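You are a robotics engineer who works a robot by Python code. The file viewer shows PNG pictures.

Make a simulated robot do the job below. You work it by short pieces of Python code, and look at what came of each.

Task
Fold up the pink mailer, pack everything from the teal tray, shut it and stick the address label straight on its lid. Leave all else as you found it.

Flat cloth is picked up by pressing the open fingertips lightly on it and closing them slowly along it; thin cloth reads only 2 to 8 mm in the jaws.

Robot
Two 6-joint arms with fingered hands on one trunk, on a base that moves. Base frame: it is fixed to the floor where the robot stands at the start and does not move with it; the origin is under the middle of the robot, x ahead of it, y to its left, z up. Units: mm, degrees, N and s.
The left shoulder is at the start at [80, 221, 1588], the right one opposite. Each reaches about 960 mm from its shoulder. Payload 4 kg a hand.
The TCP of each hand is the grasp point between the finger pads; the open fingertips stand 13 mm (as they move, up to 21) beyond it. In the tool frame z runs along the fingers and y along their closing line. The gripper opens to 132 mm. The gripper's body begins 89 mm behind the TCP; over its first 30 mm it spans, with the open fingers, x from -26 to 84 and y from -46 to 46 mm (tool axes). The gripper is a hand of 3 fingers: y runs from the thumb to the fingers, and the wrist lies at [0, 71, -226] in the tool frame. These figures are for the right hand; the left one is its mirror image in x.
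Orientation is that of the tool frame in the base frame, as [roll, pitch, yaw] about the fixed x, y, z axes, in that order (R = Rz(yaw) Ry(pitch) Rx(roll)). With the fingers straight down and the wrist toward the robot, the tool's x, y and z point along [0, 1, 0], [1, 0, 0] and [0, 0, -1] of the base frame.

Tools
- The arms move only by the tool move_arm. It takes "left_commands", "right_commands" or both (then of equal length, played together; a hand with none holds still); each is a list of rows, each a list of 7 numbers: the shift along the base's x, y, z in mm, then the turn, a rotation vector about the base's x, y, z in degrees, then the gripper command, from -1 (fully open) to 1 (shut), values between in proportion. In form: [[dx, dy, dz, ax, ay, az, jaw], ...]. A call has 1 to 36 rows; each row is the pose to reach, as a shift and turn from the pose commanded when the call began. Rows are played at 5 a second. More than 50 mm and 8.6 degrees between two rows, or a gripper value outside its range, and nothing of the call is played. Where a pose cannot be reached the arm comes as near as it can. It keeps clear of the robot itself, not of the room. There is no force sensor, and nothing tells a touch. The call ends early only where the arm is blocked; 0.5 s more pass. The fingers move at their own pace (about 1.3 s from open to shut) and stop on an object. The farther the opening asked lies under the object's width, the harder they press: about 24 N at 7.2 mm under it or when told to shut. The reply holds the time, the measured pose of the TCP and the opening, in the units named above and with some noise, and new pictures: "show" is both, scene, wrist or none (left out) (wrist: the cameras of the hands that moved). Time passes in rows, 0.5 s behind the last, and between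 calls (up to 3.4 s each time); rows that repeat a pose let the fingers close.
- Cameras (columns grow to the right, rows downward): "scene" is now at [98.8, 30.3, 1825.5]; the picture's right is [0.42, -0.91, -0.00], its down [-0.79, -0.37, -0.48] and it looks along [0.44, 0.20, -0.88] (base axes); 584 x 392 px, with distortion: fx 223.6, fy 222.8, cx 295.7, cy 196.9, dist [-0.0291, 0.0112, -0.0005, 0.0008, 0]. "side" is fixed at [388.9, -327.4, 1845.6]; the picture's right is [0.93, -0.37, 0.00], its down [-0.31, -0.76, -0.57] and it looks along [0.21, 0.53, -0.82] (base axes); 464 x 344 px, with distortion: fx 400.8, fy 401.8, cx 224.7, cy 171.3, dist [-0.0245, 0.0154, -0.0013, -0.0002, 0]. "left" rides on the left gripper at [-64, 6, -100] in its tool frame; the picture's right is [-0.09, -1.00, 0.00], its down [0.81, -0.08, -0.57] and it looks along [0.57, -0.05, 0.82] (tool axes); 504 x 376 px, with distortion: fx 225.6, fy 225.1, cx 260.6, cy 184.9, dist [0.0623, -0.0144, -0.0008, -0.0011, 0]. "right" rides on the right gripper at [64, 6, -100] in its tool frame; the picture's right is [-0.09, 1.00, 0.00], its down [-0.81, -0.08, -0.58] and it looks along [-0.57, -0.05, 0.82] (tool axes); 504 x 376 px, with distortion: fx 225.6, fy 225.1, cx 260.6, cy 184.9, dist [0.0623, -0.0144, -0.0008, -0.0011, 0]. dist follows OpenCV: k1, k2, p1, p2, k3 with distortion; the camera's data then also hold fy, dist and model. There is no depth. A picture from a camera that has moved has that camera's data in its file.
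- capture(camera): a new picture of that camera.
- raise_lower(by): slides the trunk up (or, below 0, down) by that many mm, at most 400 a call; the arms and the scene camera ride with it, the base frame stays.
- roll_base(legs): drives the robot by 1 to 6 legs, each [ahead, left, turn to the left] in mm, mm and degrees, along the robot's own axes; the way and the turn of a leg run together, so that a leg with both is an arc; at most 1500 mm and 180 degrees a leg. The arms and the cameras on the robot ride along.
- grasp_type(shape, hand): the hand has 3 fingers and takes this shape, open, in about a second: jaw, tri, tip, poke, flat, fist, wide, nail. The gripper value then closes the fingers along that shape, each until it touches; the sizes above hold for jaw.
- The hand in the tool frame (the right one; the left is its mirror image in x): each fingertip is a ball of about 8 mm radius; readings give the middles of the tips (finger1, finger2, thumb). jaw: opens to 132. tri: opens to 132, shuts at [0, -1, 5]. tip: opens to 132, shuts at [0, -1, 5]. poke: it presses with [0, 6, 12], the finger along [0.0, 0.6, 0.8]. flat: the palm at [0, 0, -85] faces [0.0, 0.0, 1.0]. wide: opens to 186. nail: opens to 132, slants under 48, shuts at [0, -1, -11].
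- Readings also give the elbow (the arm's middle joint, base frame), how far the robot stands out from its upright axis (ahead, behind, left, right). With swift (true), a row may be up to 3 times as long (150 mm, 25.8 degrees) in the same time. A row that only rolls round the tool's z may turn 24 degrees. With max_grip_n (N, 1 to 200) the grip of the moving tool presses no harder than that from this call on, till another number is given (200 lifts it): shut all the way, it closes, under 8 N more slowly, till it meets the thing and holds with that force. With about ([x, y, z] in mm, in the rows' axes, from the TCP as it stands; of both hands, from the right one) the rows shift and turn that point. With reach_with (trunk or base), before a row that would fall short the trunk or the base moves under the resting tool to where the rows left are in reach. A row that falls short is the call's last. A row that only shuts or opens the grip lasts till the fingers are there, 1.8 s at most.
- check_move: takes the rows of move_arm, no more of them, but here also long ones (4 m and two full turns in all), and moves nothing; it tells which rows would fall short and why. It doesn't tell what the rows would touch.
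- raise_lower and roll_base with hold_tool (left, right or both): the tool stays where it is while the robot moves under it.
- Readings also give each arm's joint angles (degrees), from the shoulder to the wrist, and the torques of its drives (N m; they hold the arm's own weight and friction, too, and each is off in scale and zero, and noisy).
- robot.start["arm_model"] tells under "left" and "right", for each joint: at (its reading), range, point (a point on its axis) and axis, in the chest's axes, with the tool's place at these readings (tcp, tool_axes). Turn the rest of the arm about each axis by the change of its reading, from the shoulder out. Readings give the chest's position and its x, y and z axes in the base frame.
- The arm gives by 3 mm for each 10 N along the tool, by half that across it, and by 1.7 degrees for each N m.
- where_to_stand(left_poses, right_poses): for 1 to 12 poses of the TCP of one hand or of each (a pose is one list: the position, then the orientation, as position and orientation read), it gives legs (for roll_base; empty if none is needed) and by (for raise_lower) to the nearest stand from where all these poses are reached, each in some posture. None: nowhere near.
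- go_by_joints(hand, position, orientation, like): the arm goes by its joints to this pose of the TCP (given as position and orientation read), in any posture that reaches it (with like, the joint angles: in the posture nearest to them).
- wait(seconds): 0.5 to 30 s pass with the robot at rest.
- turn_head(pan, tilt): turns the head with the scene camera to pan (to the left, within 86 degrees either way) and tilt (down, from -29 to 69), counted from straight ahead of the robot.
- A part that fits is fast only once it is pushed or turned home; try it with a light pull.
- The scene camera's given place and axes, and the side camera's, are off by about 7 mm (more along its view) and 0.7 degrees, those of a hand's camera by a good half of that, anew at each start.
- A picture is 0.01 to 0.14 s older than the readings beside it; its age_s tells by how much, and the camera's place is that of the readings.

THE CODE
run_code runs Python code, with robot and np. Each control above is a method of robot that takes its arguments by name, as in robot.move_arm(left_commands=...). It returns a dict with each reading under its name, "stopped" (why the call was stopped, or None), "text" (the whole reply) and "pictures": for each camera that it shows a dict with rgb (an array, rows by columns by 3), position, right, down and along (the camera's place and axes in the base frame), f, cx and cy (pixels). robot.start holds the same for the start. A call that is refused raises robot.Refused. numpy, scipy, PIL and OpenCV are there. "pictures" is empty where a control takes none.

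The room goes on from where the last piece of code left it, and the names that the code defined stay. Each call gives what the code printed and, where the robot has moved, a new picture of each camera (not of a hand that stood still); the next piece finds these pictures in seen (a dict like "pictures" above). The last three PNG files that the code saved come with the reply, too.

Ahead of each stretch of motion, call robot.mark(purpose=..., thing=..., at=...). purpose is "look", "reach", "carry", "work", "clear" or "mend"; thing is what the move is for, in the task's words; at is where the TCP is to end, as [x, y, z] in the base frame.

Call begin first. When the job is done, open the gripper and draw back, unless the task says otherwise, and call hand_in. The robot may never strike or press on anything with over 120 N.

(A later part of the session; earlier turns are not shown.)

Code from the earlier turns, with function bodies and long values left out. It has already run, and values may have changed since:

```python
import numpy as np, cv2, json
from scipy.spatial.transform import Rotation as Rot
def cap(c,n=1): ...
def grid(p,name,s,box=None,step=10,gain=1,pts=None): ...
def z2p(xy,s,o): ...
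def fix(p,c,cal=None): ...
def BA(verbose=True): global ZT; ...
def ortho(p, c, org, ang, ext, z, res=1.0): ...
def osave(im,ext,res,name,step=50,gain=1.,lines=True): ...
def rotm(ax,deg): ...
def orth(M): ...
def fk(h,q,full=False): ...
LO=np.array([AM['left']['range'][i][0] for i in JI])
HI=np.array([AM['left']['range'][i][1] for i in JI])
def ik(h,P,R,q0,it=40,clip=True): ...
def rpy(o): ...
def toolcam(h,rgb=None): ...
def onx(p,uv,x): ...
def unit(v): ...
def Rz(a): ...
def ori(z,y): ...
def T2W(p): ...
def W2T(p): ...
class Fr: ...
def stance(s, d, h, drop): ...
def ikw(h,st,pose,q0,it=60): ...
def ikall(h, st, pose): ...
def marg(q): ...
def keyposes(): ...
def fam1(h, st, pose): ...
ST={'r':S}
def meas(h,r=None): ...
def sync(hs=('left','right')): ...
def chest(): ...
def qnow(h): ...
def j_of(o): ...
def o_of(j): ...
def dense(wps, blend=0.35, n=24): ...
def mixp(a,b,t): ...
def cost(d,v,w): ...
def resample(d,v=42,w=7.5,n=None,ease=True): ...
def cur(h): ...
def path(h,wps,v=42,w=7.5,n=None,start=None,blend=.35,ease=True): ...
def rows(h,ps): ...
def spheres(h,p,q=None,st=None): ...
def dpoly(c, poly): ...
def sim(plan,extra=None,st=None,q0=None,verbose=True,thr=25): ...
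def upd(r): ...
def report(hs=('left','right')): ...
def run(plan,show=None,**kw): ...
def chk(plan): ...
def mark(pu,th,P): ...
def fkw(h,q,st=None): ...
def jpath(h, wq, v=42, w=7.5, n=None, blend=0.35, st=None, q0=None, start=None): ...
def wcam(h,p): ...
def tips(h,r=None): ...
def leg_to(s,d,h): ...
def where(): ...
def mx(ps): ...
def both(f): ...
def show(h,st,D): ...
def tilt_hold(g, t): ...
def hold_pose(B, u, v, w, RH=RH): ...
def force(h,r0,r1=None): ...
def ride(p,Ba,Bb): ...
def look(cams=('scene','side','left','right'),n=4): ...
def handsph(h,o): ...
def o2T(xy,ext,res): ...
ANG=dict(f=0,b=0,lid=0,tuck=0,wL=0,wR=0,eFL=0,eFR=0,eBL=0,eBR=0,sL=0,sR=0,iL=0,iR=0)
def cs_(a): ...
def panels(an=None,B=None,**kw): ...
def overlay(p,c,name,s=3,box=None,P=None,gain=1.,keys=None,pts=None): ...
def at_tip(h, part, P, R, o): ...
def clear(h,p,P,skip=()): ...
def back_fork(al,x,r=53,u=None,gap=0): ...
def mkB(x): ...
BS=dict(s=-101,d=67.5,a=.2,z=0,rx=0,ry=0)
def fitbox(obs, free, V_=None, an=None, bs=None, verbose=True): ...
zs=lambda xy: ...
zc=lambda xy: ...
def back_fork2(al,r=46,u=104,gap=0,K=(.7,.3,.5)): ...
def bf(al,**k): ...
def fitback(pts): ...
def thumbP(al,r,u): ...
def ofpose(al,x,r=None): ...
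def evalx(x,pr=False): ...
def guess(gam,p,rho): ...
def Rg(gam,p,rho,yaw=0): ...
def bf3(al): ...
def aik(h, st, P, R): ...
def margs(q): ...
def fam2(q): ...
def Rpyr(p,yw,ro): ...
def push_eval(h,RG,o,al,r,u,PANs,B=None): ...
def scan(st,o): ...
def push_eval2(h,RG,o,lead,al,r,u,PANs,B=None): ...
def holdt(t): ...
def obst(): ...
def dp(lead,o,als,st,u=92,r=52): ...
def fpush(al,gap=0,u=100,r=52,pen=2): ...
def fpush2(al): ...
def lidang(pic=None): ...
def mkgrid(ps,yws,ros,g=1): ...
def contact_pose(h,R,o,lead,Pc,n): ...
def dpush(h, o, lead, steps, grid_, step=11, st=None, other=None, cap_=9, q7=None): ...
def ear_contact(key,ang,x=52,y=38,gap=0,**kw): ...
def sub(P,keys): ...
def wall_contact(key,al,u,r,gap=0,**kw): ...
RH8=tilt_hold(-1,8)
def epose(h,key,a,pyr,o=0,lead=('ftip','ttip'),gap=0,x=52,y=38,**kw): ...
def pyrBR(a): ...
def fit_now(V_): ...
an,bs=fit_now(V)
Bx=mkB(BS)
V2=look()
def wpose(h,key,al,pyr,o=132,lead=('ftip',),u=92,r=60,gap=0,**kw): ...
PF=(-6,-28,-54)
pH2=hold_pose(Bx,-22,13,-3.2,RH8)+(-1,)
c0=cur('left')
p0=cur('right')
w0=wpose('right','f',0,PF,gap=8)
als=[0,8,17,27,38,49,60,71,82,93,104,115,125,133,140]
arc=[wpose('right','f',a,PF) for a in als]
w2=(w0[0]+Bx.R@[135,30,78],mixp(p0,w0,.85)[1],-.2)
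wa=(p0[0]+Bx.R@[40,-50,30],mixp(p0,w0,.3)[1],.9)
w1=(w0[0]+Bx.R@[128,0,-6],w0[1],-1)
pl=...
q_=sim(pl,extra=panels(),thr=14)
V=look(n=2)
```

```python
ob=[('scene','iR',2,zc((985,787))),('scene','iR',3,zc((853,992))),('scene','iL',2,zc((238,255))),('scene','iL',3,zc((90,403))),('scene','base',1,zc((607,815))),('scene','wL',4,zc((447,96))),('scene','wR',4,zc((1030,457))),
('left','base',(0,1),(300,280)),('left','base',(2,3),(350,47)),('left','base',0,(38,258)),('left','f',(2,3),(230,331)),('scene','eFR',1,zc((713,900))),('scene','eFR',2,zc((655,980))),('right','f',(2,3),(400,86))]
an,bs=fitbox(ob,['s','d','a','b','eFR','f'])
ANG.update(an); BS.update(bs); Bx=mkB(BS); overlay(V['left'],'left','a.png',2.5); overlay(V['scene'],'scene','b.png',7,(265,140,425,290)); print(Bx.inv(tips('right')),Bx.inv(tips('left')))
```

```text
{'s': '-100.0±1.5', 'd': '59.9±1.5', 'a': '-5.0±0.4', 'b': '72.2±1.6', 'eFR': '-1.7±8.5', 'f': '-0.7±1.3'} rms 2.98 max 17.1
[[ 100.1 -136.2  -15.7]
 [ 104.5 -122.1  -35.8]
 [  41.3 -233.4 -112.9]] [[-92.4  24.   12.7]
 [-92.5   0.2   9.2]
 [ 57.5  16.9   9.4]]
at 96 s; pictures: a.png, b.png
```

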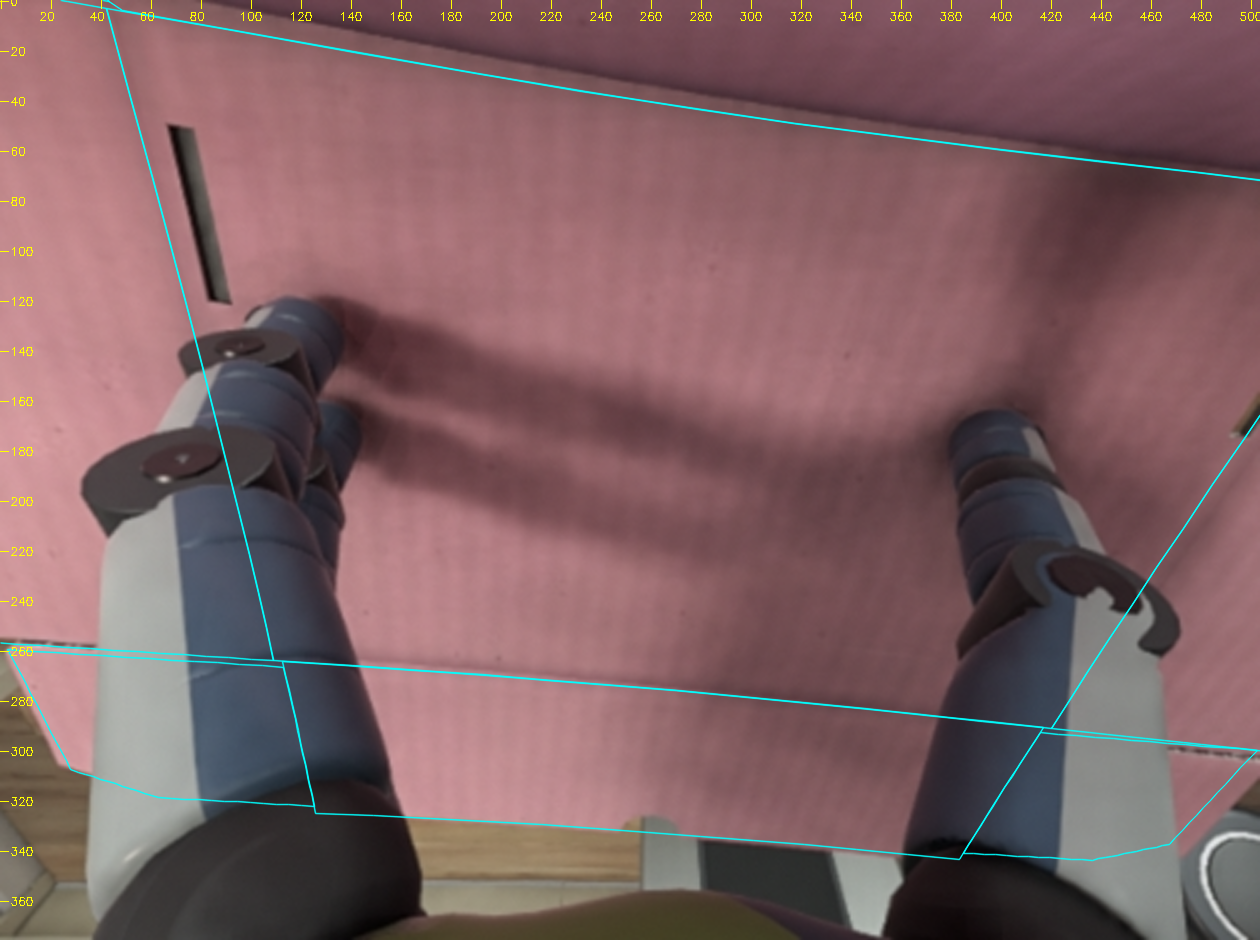

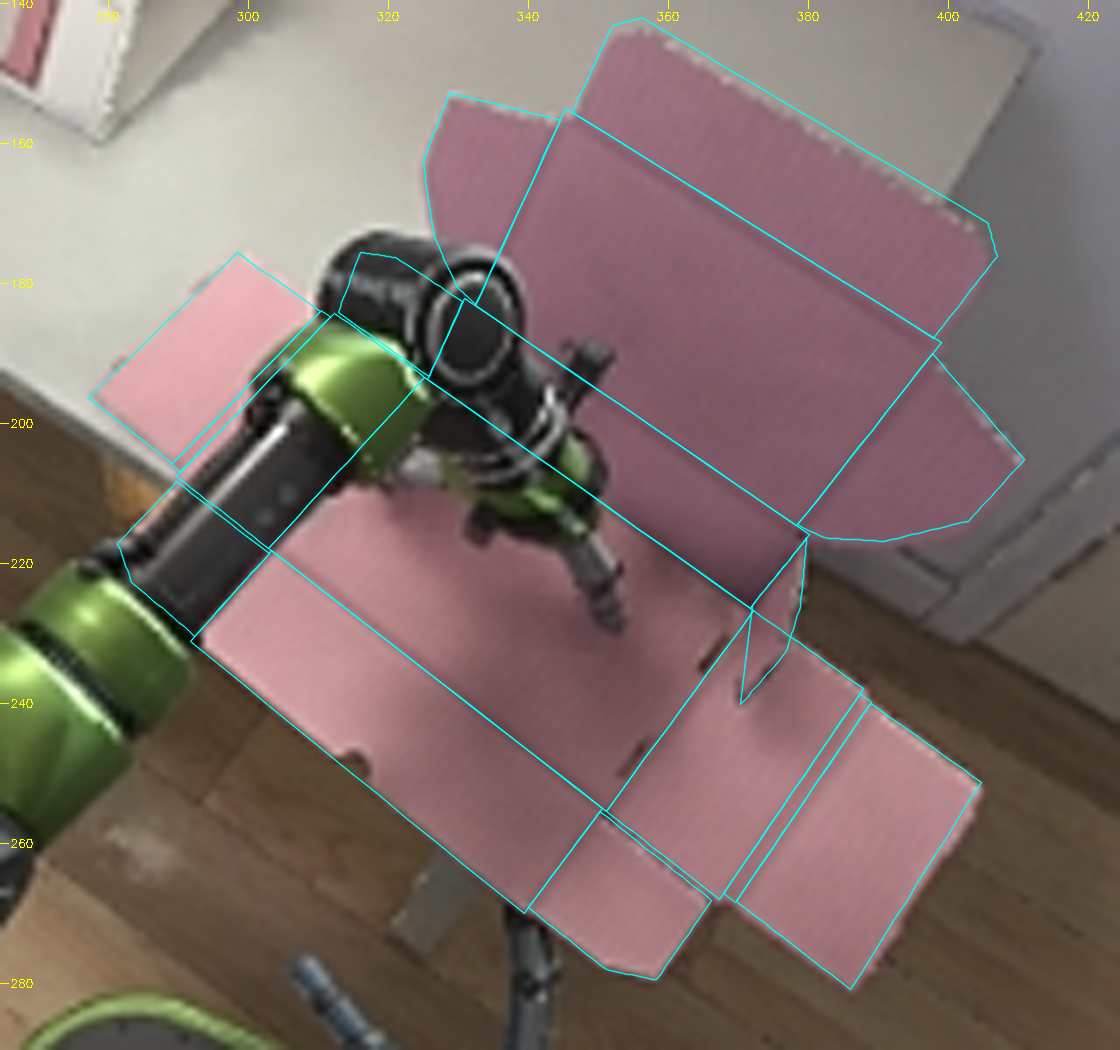

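```python
ob=[o for o in ob if not(o[0]=='left' and o[2]==0) and o[1]!='eFR']; ANG.update(eFR=0,f=0)
an,bs=fitbox(ob,['s','d','a','b']); ANG.update(an); BS.update(bs); Bx=mkB(BS)
def guard(plan,extra=None,allow=(),lim=2,q0=None,show_=14):
    st=chest(); bad=[]; n=max(len(v) for v in plan.values()); plan={h:list(v)+[v[-1]]*(n-len(v)) for h,v in plan.items()}; SP={}
    for h in('left','right'):
        if h not in plan: SP[h]=[spheres(h,cur(h),qnow(h),st)]*n; continue
        ps=plan[h]; q=qnow(h) if q0 is None else q0[h]; best={}; SP[h]=[]; qs=[]; prev=cur(h) if q0 is None else ps[0]
        for i,p in enumerate(ps):
            q,e=ikw(h,st,p,q); qs.append(q)
            if e>1.5: bad.append((h,'ik',i,round(e)))
            if np.linalg.norm(p[0]-prev[0])>49.5 or np.degrees(Rot.from_matrix(p[1]@prev[1].T).magnitude())>8.5: bad.append((h,'step',i))
            o2=obst(); o2.update((extra(i) if callable(extra) else extra) or {})
            for pp in([p] if callable(extra) else [mixp(prev,p,.5),p]):
                c,r,nm=spheres(h,pp,q,st); nm_=np.array(nm)
                for k,poly in o2.items():
                    d=dpoly(c,poly)-r
                    if d.min()>show_: continue
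                    for part in set(nm):
                        m=d[nm_==part].min()
                        if m<best.get((k,part),(show_,))[0]: best[(k,part)]=(m,i)
            SP[h].append((c,r,nm)); prev=p
        qs=np.array(qs); ok=lambda k:any((a==h or a=='*') and b==k[0] and (c_=='*' or k[1].startswith(c_)) for a,b,c_ in allow)
        print(h,n,'rows, margin',np.minimum(qs-LO,HI-qs).min(0).round(),'end',qs[-1].round(),'|',', '.join('%s/%s %.0f@%d'%(k[0],k[1],v[0],v[1]) for k,v in sorted(best.items()) if not ok(k)))
        bad+=[(h,k,round(v[0]),v[1]) for k,v in best.items() if v[0]<lim and not ok(k)]
    m=min(((np.linalg.norm(a[0][:,None]-b[0][None],axis=2)-a[1][:,None]-b[1][None]).min(),i) for i,(a,b) in enumerate(zip(SP['left'],SP['right'])))
    print('   hand-hand %.0f@%d'%m)
    if m[0]<8: bad.append(('hands',m))
    if bad: print('   NOT OK',bad)
    return not bad
def go(plan,purpose,thing,extra=None,allow=(),lim=2,at=None,**kw):
    if not guard(plan,extra,allow,lim): raise RuntimeError('guard')
    h=list(plan)[0]; mark(purpose,thing,plan[h][-1][0] if at is None else at); r=run(plan,**kw)
    if r['stopped']: raise RuntimeError('stopped')
    return r
als=[0,8,17,27,38,49,60,71,82,93,104,115,125,133,140]; arc=[wpose('right','f',a,PF,u=98 if a<20 else 94,r=float(np.interp(a,[0,140],[61,57]))) for a in als]
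go({'right':arc},'work','pink mailer front wall',lambda i:panels(f=min(als[i],136)),[('right','f','f')]); report(['left'])
V=look(n=2); print(Bx.inv(tips('right')),Bx.inv(tips('left')),ST['r']['right_fingertips'])
P=panels(f=132); overlay(V['right'],'right','a.png',2.5,P=P); overlay(V['scene'],'scene','b.png',7,(265,140,425,290),P=P); overlay(V['left'],'left','c.png',2.5,P=P)
```

```text
{'s': '-98.3±1.6', 'd': '59.8±1.5', 'a': '-4.8±0.4', 'b': '72.2±1.6'} rms 0.36 max 1.2
right 15 rows, margin [100.  36.  55.  73.  41.  88.] end [  4. -20.  76.  80. -74. -65.] | eFR/flink 4@14, eFR/ftip 14@0, sR/flink 13@14
   hand-hand 55@14
right T [-44.1 -47.1 832.3] err [-3.  -1.4  2.2] rot 0.5 open 130.9 q [  4. -22.  77.  80. -74. -65.]
left T [-117.1   77.1  835.7] err [1.7 0.5 5.8] rot 0.5 open 131.5 q [-18.   6.  89.  39. -85.  91.]
[[  88.7  -56.4   66.7]
 [  94.8  -41.6   47.7]
 [  27.4 -151.2  -31.4]] [[-94.6  25.2  14. ]
 [-93.2   0.8  10.7]
 [ 55.3  18.9  10.7]] [[12.4, 74.2, 4.3], [-12.4, 75.7, 3.7], [-0.1, -74.8, 3.8]]
at 99 s; pictures: scene, right, side, a.png, b.png, c.png
```

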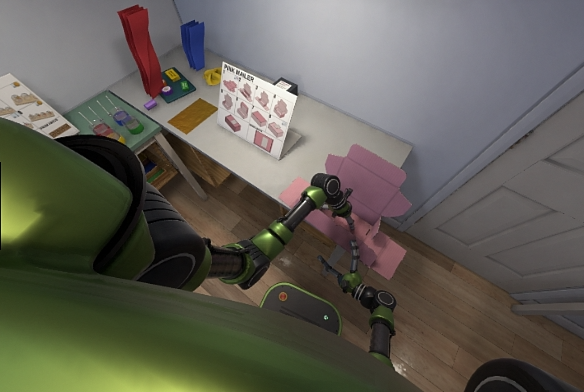

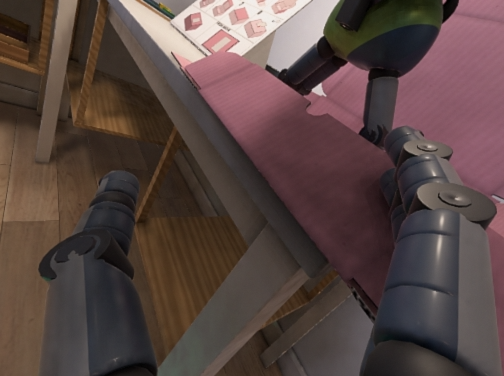

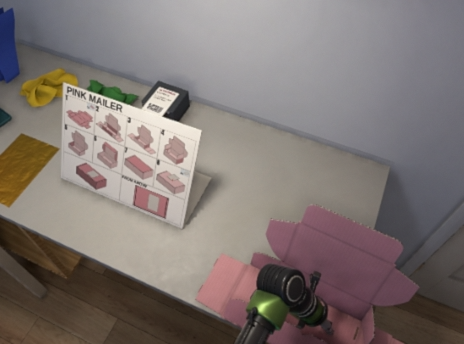

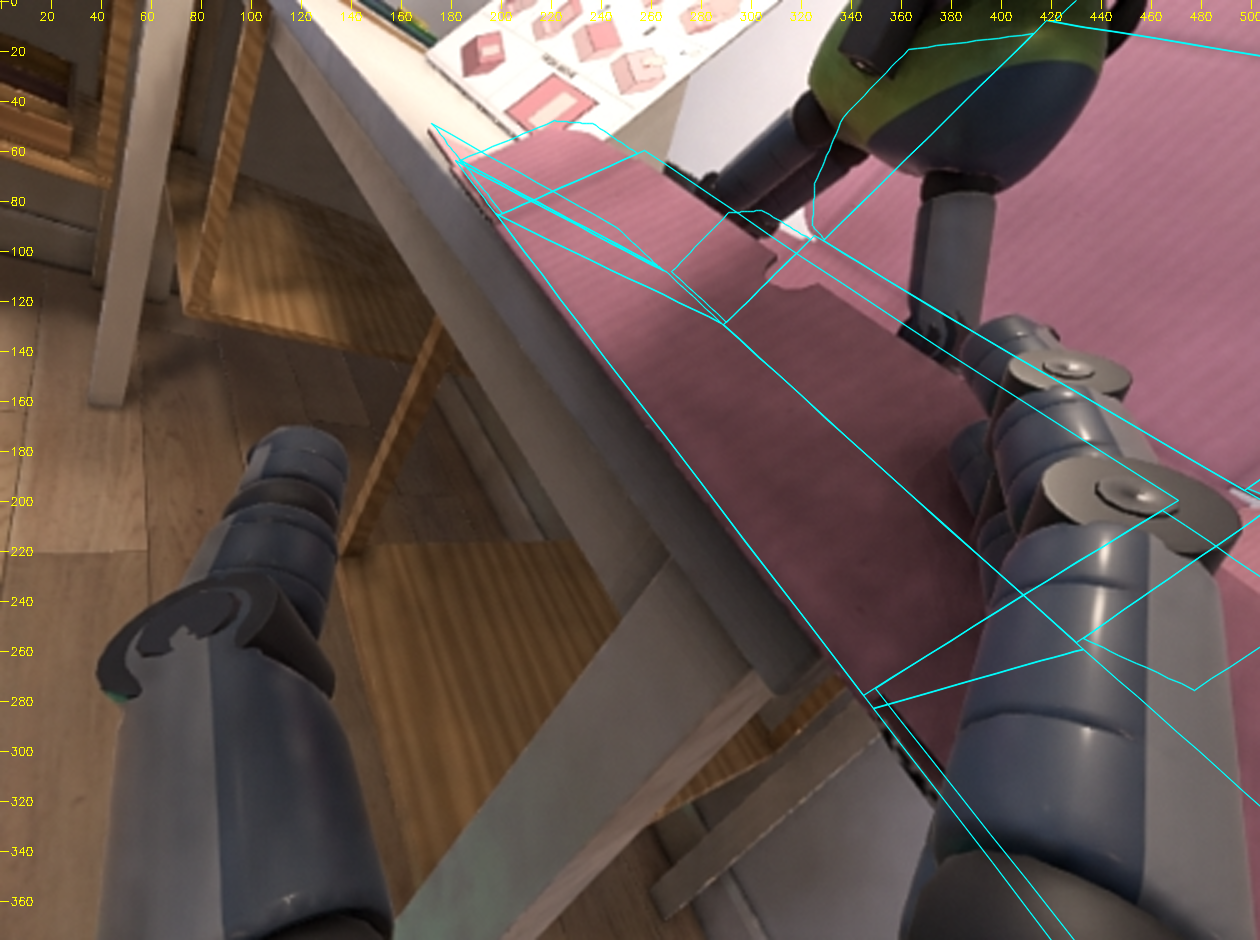

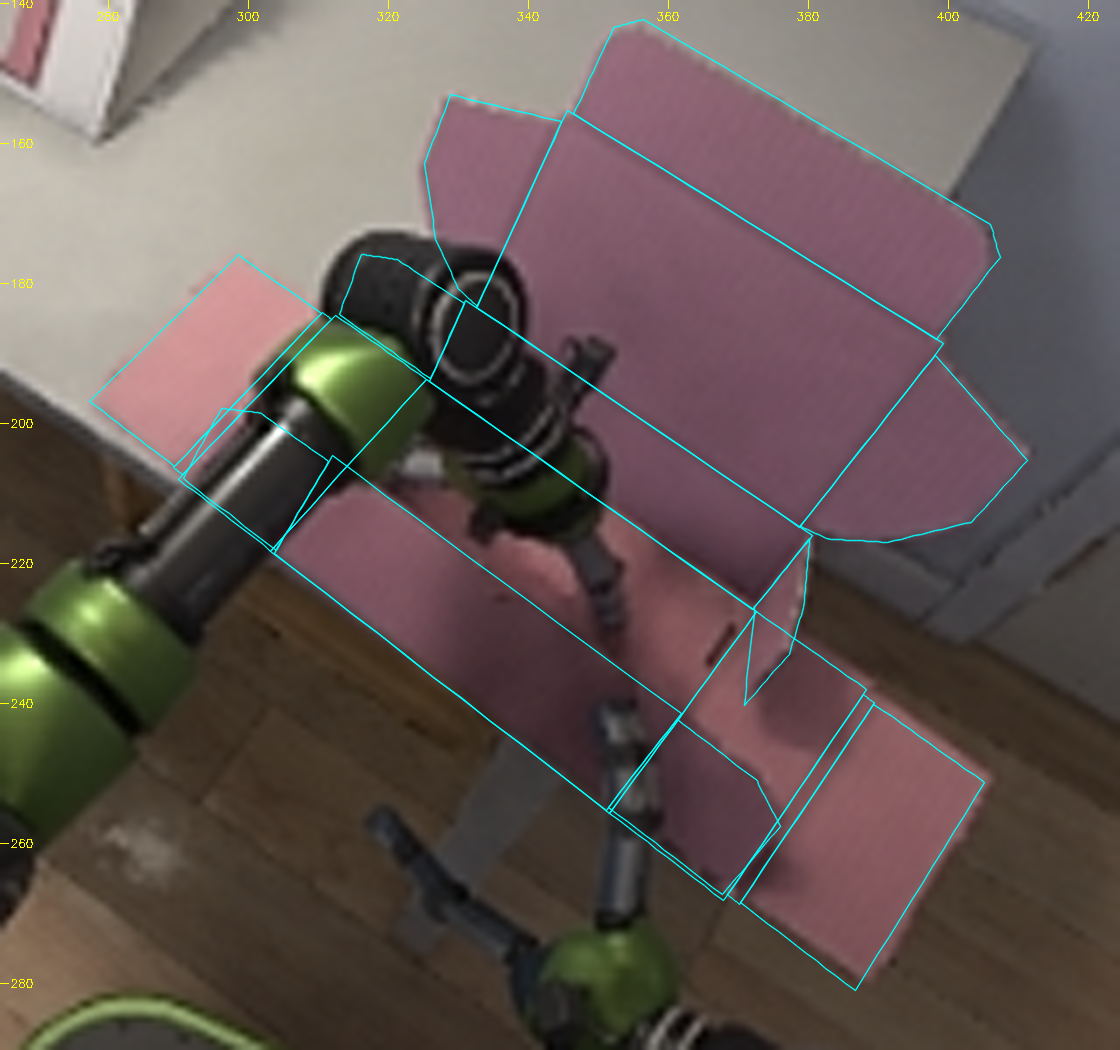

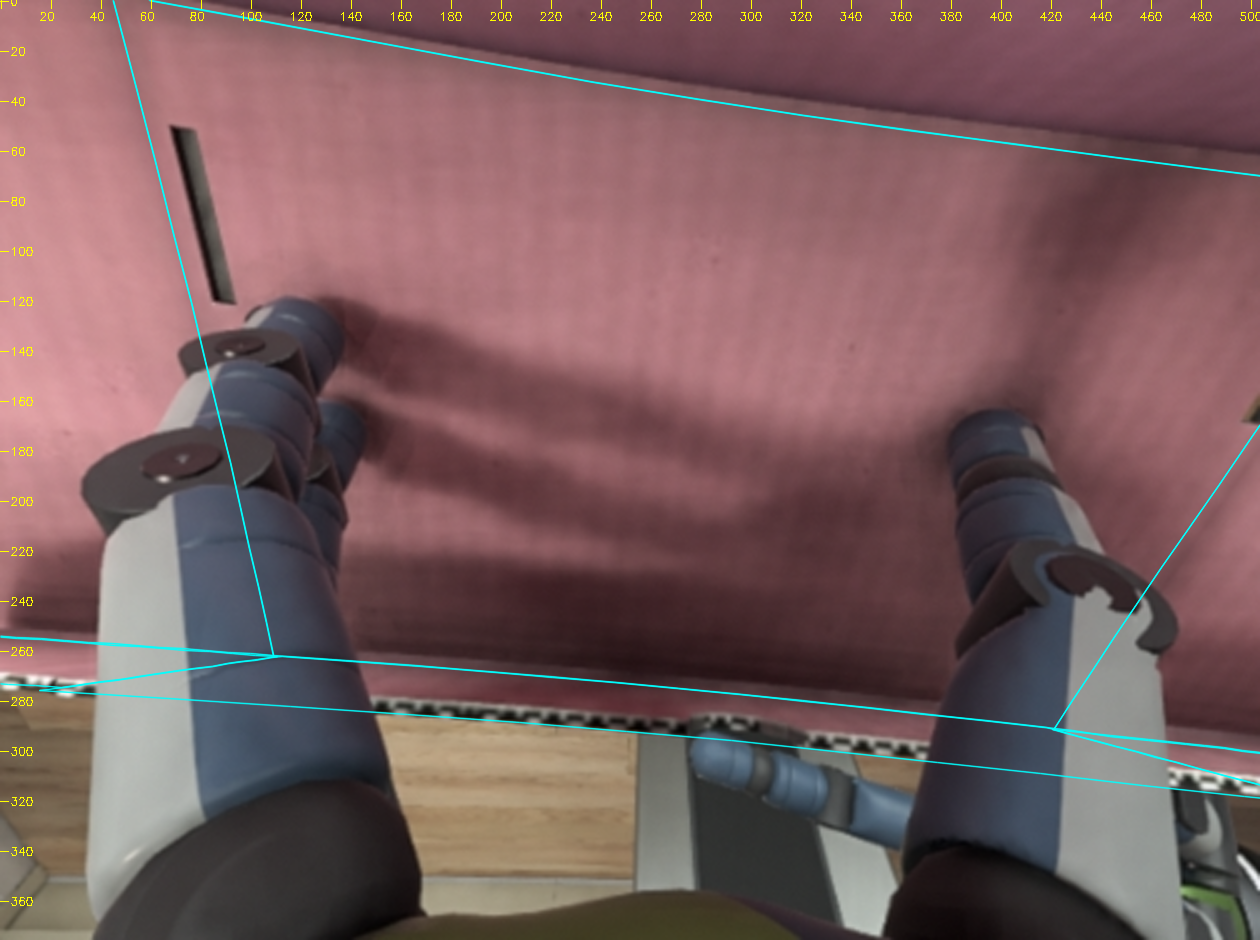

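```python
ob=[('scene','iR',2,zc((992,778))),('scene','iR',3,zc((865,980))),('scene','iL',2,zc((238,255))),('scene','iL',3,zc((90,403))),('scene','wL',4,zc((447,96))),('scene','wR',4,zc((1030,457))),('left','f',(2,3),(200,283)),('left','f',(2,3),(360,297)),('right','f',(2,3),(290,89)),('right','f',(2,3),(360,132)),('left','base',(2,3),(350,47))]
ANG['f']=133; an,bs=fitbox(ob,['s','d','a','b','f']); ANG.update(an); BS.update(bs); Bx=mkB(BS)
arc=[wpose('right','f',a,PF,u=94,r=57) for a in(144,147,147)]
go({'right':arc},'work','pink mailer front wall',panels(f=138),[('right','f','f'),('right','eFR','f')]); V1=look(n=2); print(ST['r']['right_fingertips'])
als=[140,130,119,108,97,86,77,69,64]; back=[wpose('right','f',a,PF,u=94,r=56) for a in als]
go({'right':back},'clear','pink mailer front wall',lambda i:panels(f=max(76,min(als[i],136))),[('right','f','f')])
V=look(); P=panels(f=77); overlay(V['right'],'right','a.png',2.5,P=P); overlay(V1['left'],'left','b.png',2.5,P=panels(f=138)); overlay(V['left'],'left','c.png',2.5,P=P)
```

```text
{'s': '-97.1±1.8', 'd': '61.0±1.4', 'a': '-4.1±0.4', 'b': '72.7±1.4', 'f': '133.6±1.1'} rms 0.42 max 1.8
right 3 rows, margin [102.  47.  72.  85.  39. 107.] end [  5. -19.  74.  79. -76. -65.] | sR/flink 7@1
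   hand-hand 51@1
right T [-41.  -40.5 827.6] err [-3.  -1.8  2.4] rot 0.8 open 131.6 q [  6. -20.  75.  78. -76. -66.]
[[12.4, 74.2, 4.3], [-12.4, 73.6, 5.5], [-0.1, -74.8, 3.8]]
right 9 rows, margin [101.  37.  65.  81.  39. 105.] end [ -1. -29.  81.  83. -70. -67.] | eFR/flink 4@0, sR/flink 13@0
   hand-hand 55@0
right T [ -45.6 -112.7  834.5] err [-0.4 -0.3  0.9] rot 0.3 open 131.6 q [ -2. -30.  82.  84. -70. -67.]
at 103 s; pictures: scene, right, side, a.png, b.png, c.png
```

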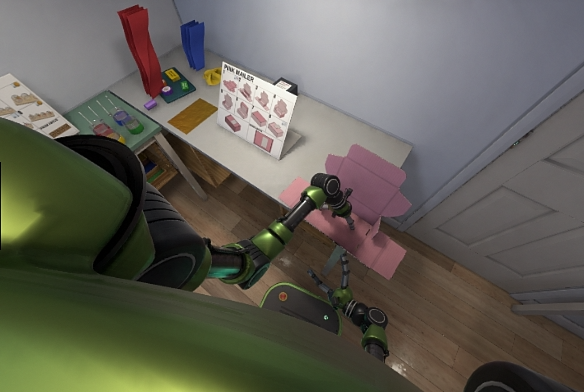

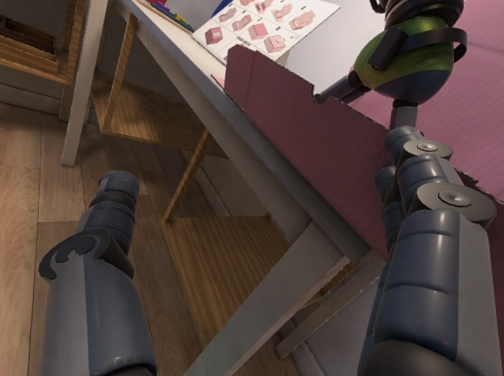

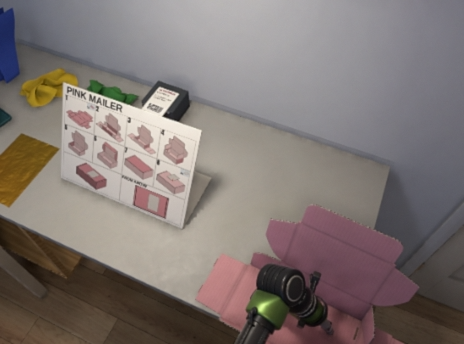

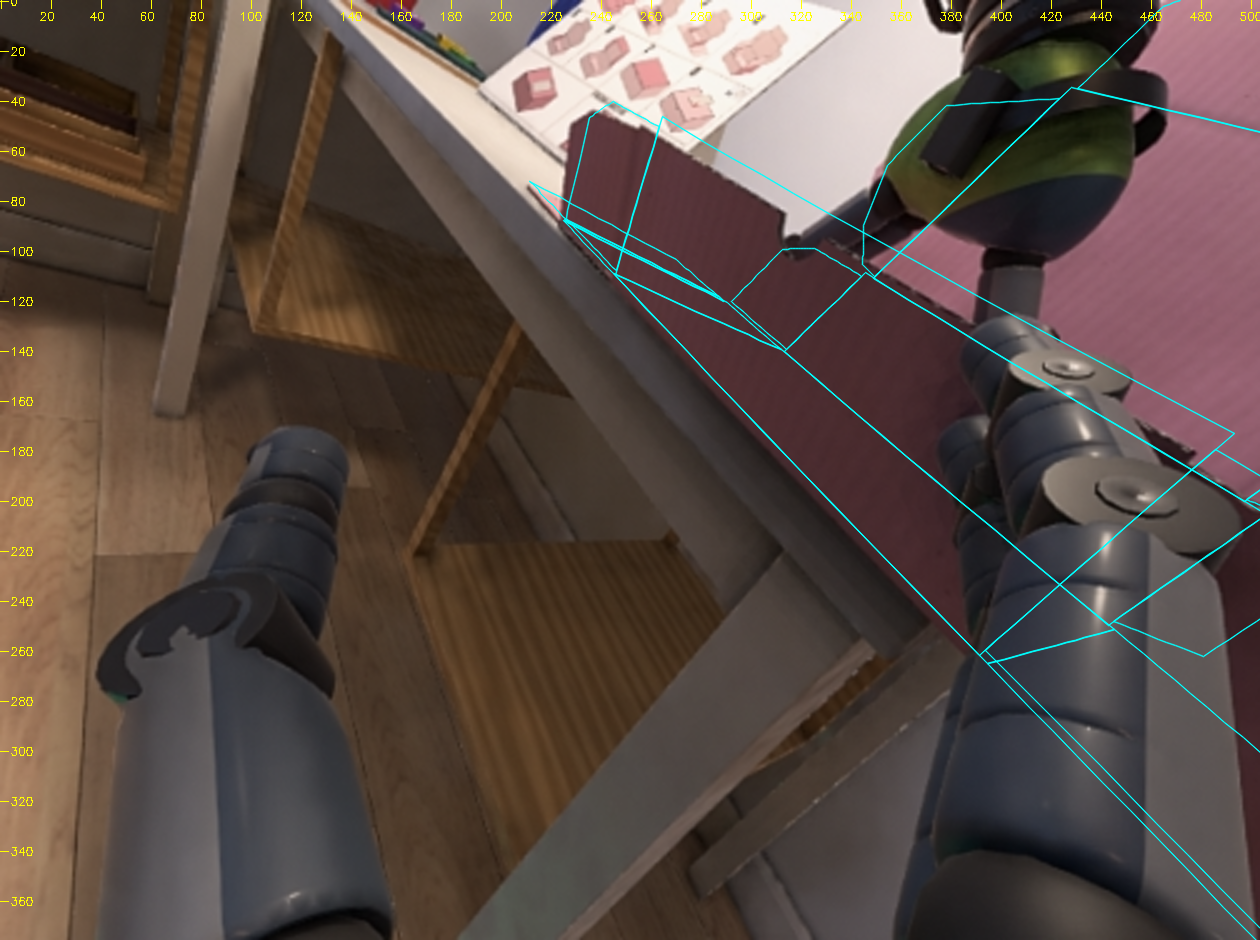

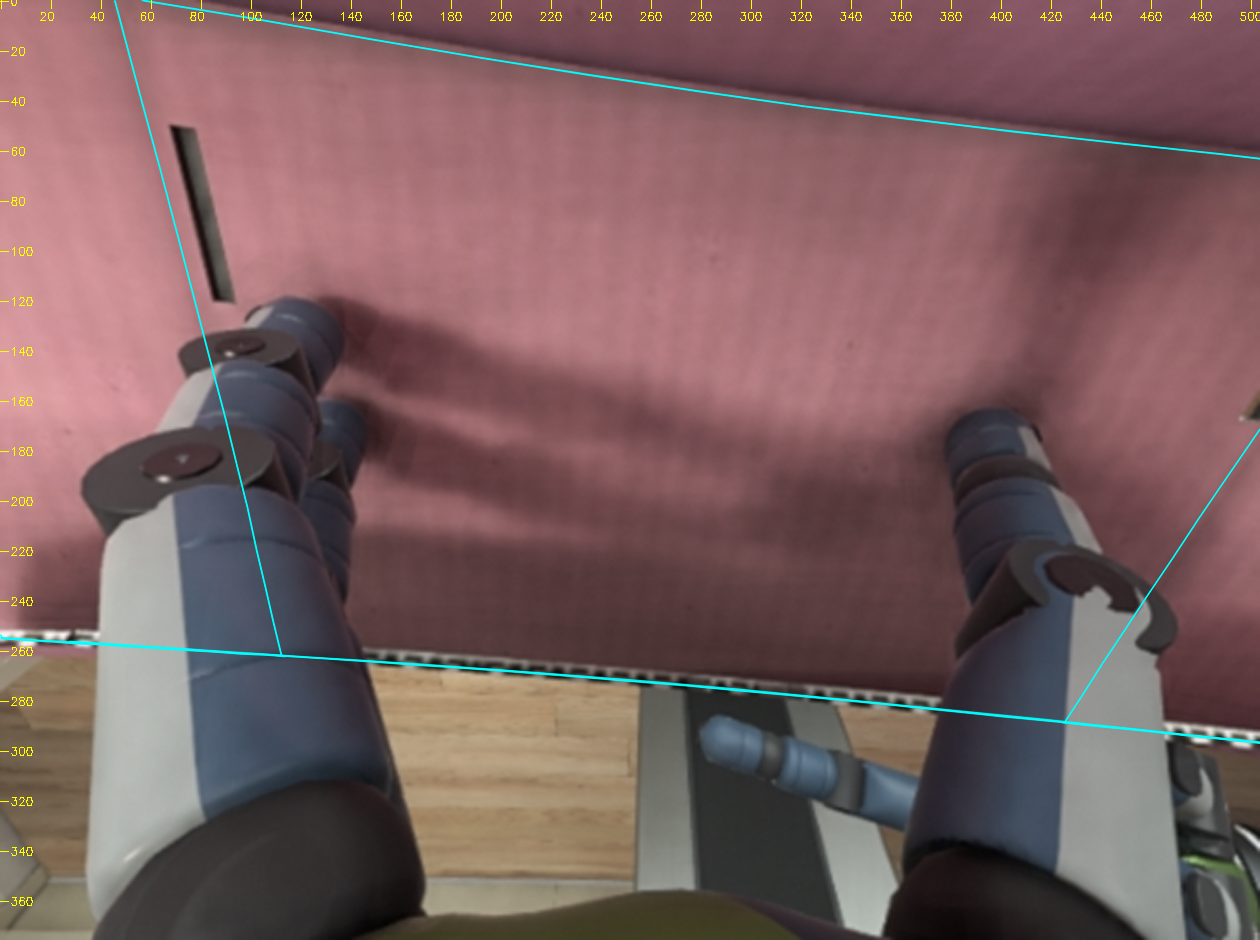

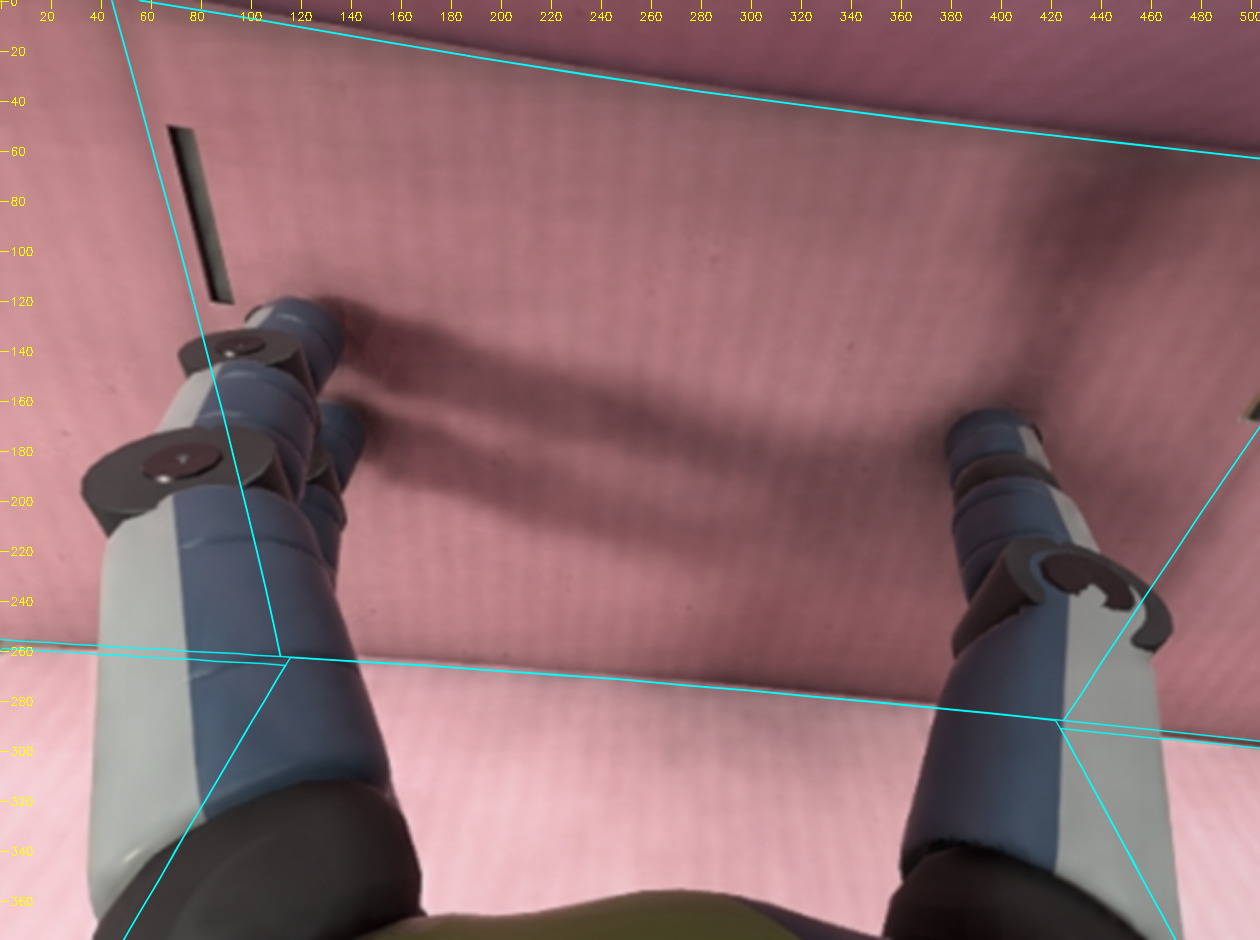

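```python
import inspect,time
V=look(['scene','side','right','left'],4)
print(ANG,BS)
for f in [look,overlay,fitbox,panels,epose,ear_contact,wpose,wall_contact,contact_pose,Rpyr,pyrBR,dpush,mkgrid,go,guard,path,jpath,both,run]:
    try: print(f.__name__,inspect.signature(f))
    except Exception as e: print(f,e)
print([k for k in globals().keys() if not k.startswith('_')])
```

```text
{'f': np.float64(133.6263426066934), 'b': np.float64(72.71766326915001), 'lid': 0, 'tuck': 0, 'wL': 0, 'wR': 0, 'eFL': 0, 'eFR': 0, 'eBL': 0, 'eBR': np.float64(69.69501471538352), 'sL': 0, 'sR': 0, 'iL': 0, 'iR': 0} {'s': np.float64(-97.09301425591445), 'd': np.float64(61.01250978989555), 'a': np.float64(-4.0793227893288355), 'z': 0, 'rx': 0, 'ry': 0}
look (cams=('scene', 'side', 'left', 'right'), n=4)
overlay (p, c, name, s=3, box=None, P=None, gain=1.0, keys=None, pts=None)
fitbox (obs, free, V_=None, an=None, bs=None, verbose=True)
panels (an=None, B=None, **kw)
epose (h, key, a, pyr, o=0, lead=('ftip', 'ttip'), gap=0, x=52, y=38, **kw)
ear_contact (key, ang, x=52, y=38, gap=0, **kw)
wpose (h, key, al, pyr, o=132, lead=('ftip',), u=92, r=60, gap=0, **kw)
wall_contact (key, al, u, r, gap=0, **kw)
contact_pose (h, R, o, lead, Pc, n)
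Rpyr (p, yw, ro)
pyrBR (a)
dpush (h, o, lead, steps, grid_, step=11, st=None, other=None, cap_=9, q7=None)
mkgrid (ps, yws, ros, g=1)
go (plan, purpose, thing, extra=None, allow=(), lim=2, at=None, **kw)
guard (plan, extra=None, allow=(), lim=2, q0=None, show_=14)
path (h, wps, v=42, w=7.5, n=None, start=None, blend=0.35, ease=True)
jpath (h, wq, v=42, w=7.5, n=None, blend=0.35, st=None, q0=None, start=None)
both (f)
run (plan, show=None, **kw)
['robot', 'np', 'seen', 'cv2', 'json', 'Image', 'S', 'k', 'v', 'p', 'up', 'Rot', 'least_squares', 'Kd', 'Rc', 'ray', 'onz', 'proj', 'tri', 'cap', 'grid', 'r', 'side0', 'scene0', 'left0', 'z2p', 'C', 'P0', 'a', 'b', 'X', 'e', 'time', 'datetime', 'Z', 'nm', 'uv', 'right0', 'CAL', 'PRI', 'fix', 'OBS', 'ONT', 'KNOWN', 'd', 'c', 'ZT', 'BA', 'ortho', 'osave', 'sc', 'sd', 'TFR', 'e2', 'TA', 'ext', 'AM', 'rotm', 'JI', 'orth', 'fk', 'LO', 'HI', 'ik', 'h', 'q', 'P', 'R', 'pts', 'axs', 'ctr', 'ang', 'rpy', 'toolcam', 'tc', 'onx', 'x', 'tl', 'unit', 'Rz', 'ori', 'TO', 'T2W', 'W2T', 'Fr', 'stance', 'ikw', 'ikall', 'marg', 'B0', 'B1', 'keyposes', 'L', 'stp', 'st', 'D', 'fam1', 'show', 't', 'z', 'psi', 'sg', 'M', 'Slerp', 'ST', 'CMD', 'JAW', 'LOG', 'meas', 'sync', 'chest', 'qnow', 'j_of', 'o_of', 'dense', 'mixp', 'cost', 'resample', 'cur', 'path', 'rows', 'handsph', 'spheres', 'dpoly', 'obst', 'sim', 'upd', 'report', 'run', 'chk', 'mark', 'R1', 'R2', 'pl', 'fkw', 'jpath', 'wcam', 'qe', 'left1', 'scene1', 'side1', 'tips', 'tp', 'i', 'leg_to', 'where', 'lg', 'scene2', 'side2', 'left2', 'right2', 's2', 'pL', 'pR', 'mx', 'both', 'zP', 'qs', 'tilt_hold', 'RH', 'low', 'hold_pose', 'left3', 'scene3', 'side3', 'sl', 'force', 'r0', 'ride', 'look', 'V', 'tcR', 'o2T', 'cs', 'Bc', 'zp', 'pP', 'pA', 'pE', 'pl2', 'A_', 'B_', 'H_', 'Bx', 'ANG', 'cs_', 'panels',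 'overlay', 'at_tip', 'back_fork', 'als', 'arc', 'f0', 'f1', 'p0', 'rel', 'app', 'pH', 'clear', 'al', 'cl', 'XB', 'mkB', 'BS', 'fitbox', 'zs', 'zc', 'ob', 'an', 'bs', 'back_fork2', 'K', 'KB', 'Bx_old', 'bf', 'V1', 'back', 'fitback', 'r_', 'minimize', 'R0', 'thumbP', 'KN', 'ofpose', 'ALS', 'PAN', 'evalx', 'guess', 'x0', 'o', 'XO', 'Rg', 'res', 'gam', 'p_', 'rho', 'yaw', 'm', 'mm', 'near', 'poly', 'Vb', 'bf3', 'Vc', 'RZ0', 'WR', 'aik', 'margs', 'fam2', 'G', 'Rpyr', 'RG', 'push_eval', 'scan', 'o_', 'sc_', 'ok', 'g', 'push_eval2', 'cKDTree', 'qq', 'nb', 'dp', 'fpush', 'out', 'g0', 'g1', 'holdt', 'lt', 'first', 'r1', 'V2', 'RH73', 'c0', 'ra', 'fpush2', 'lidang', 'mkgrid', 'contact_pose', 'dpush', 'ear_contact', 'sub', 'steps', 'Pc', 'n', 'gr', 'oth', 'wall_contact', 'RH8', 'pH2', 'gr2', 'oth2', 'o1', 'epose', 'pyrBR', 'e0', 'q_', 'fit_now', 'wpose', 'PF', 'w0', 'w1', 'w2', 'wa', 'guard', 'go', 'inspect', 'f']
at 103 s; pictures: none, as the robot has not moved
```

```python
ANG['f']=71
overlay(V['side'],'side','a.png',4,(180,170,464,344))
overlay(V['scene'],'scene','b.png',7,(265,140,425,290))
overlay(V['right'],'right','c.png',2)
```

```text
at 103 s; pictures: a.png, b.png, c.png
```

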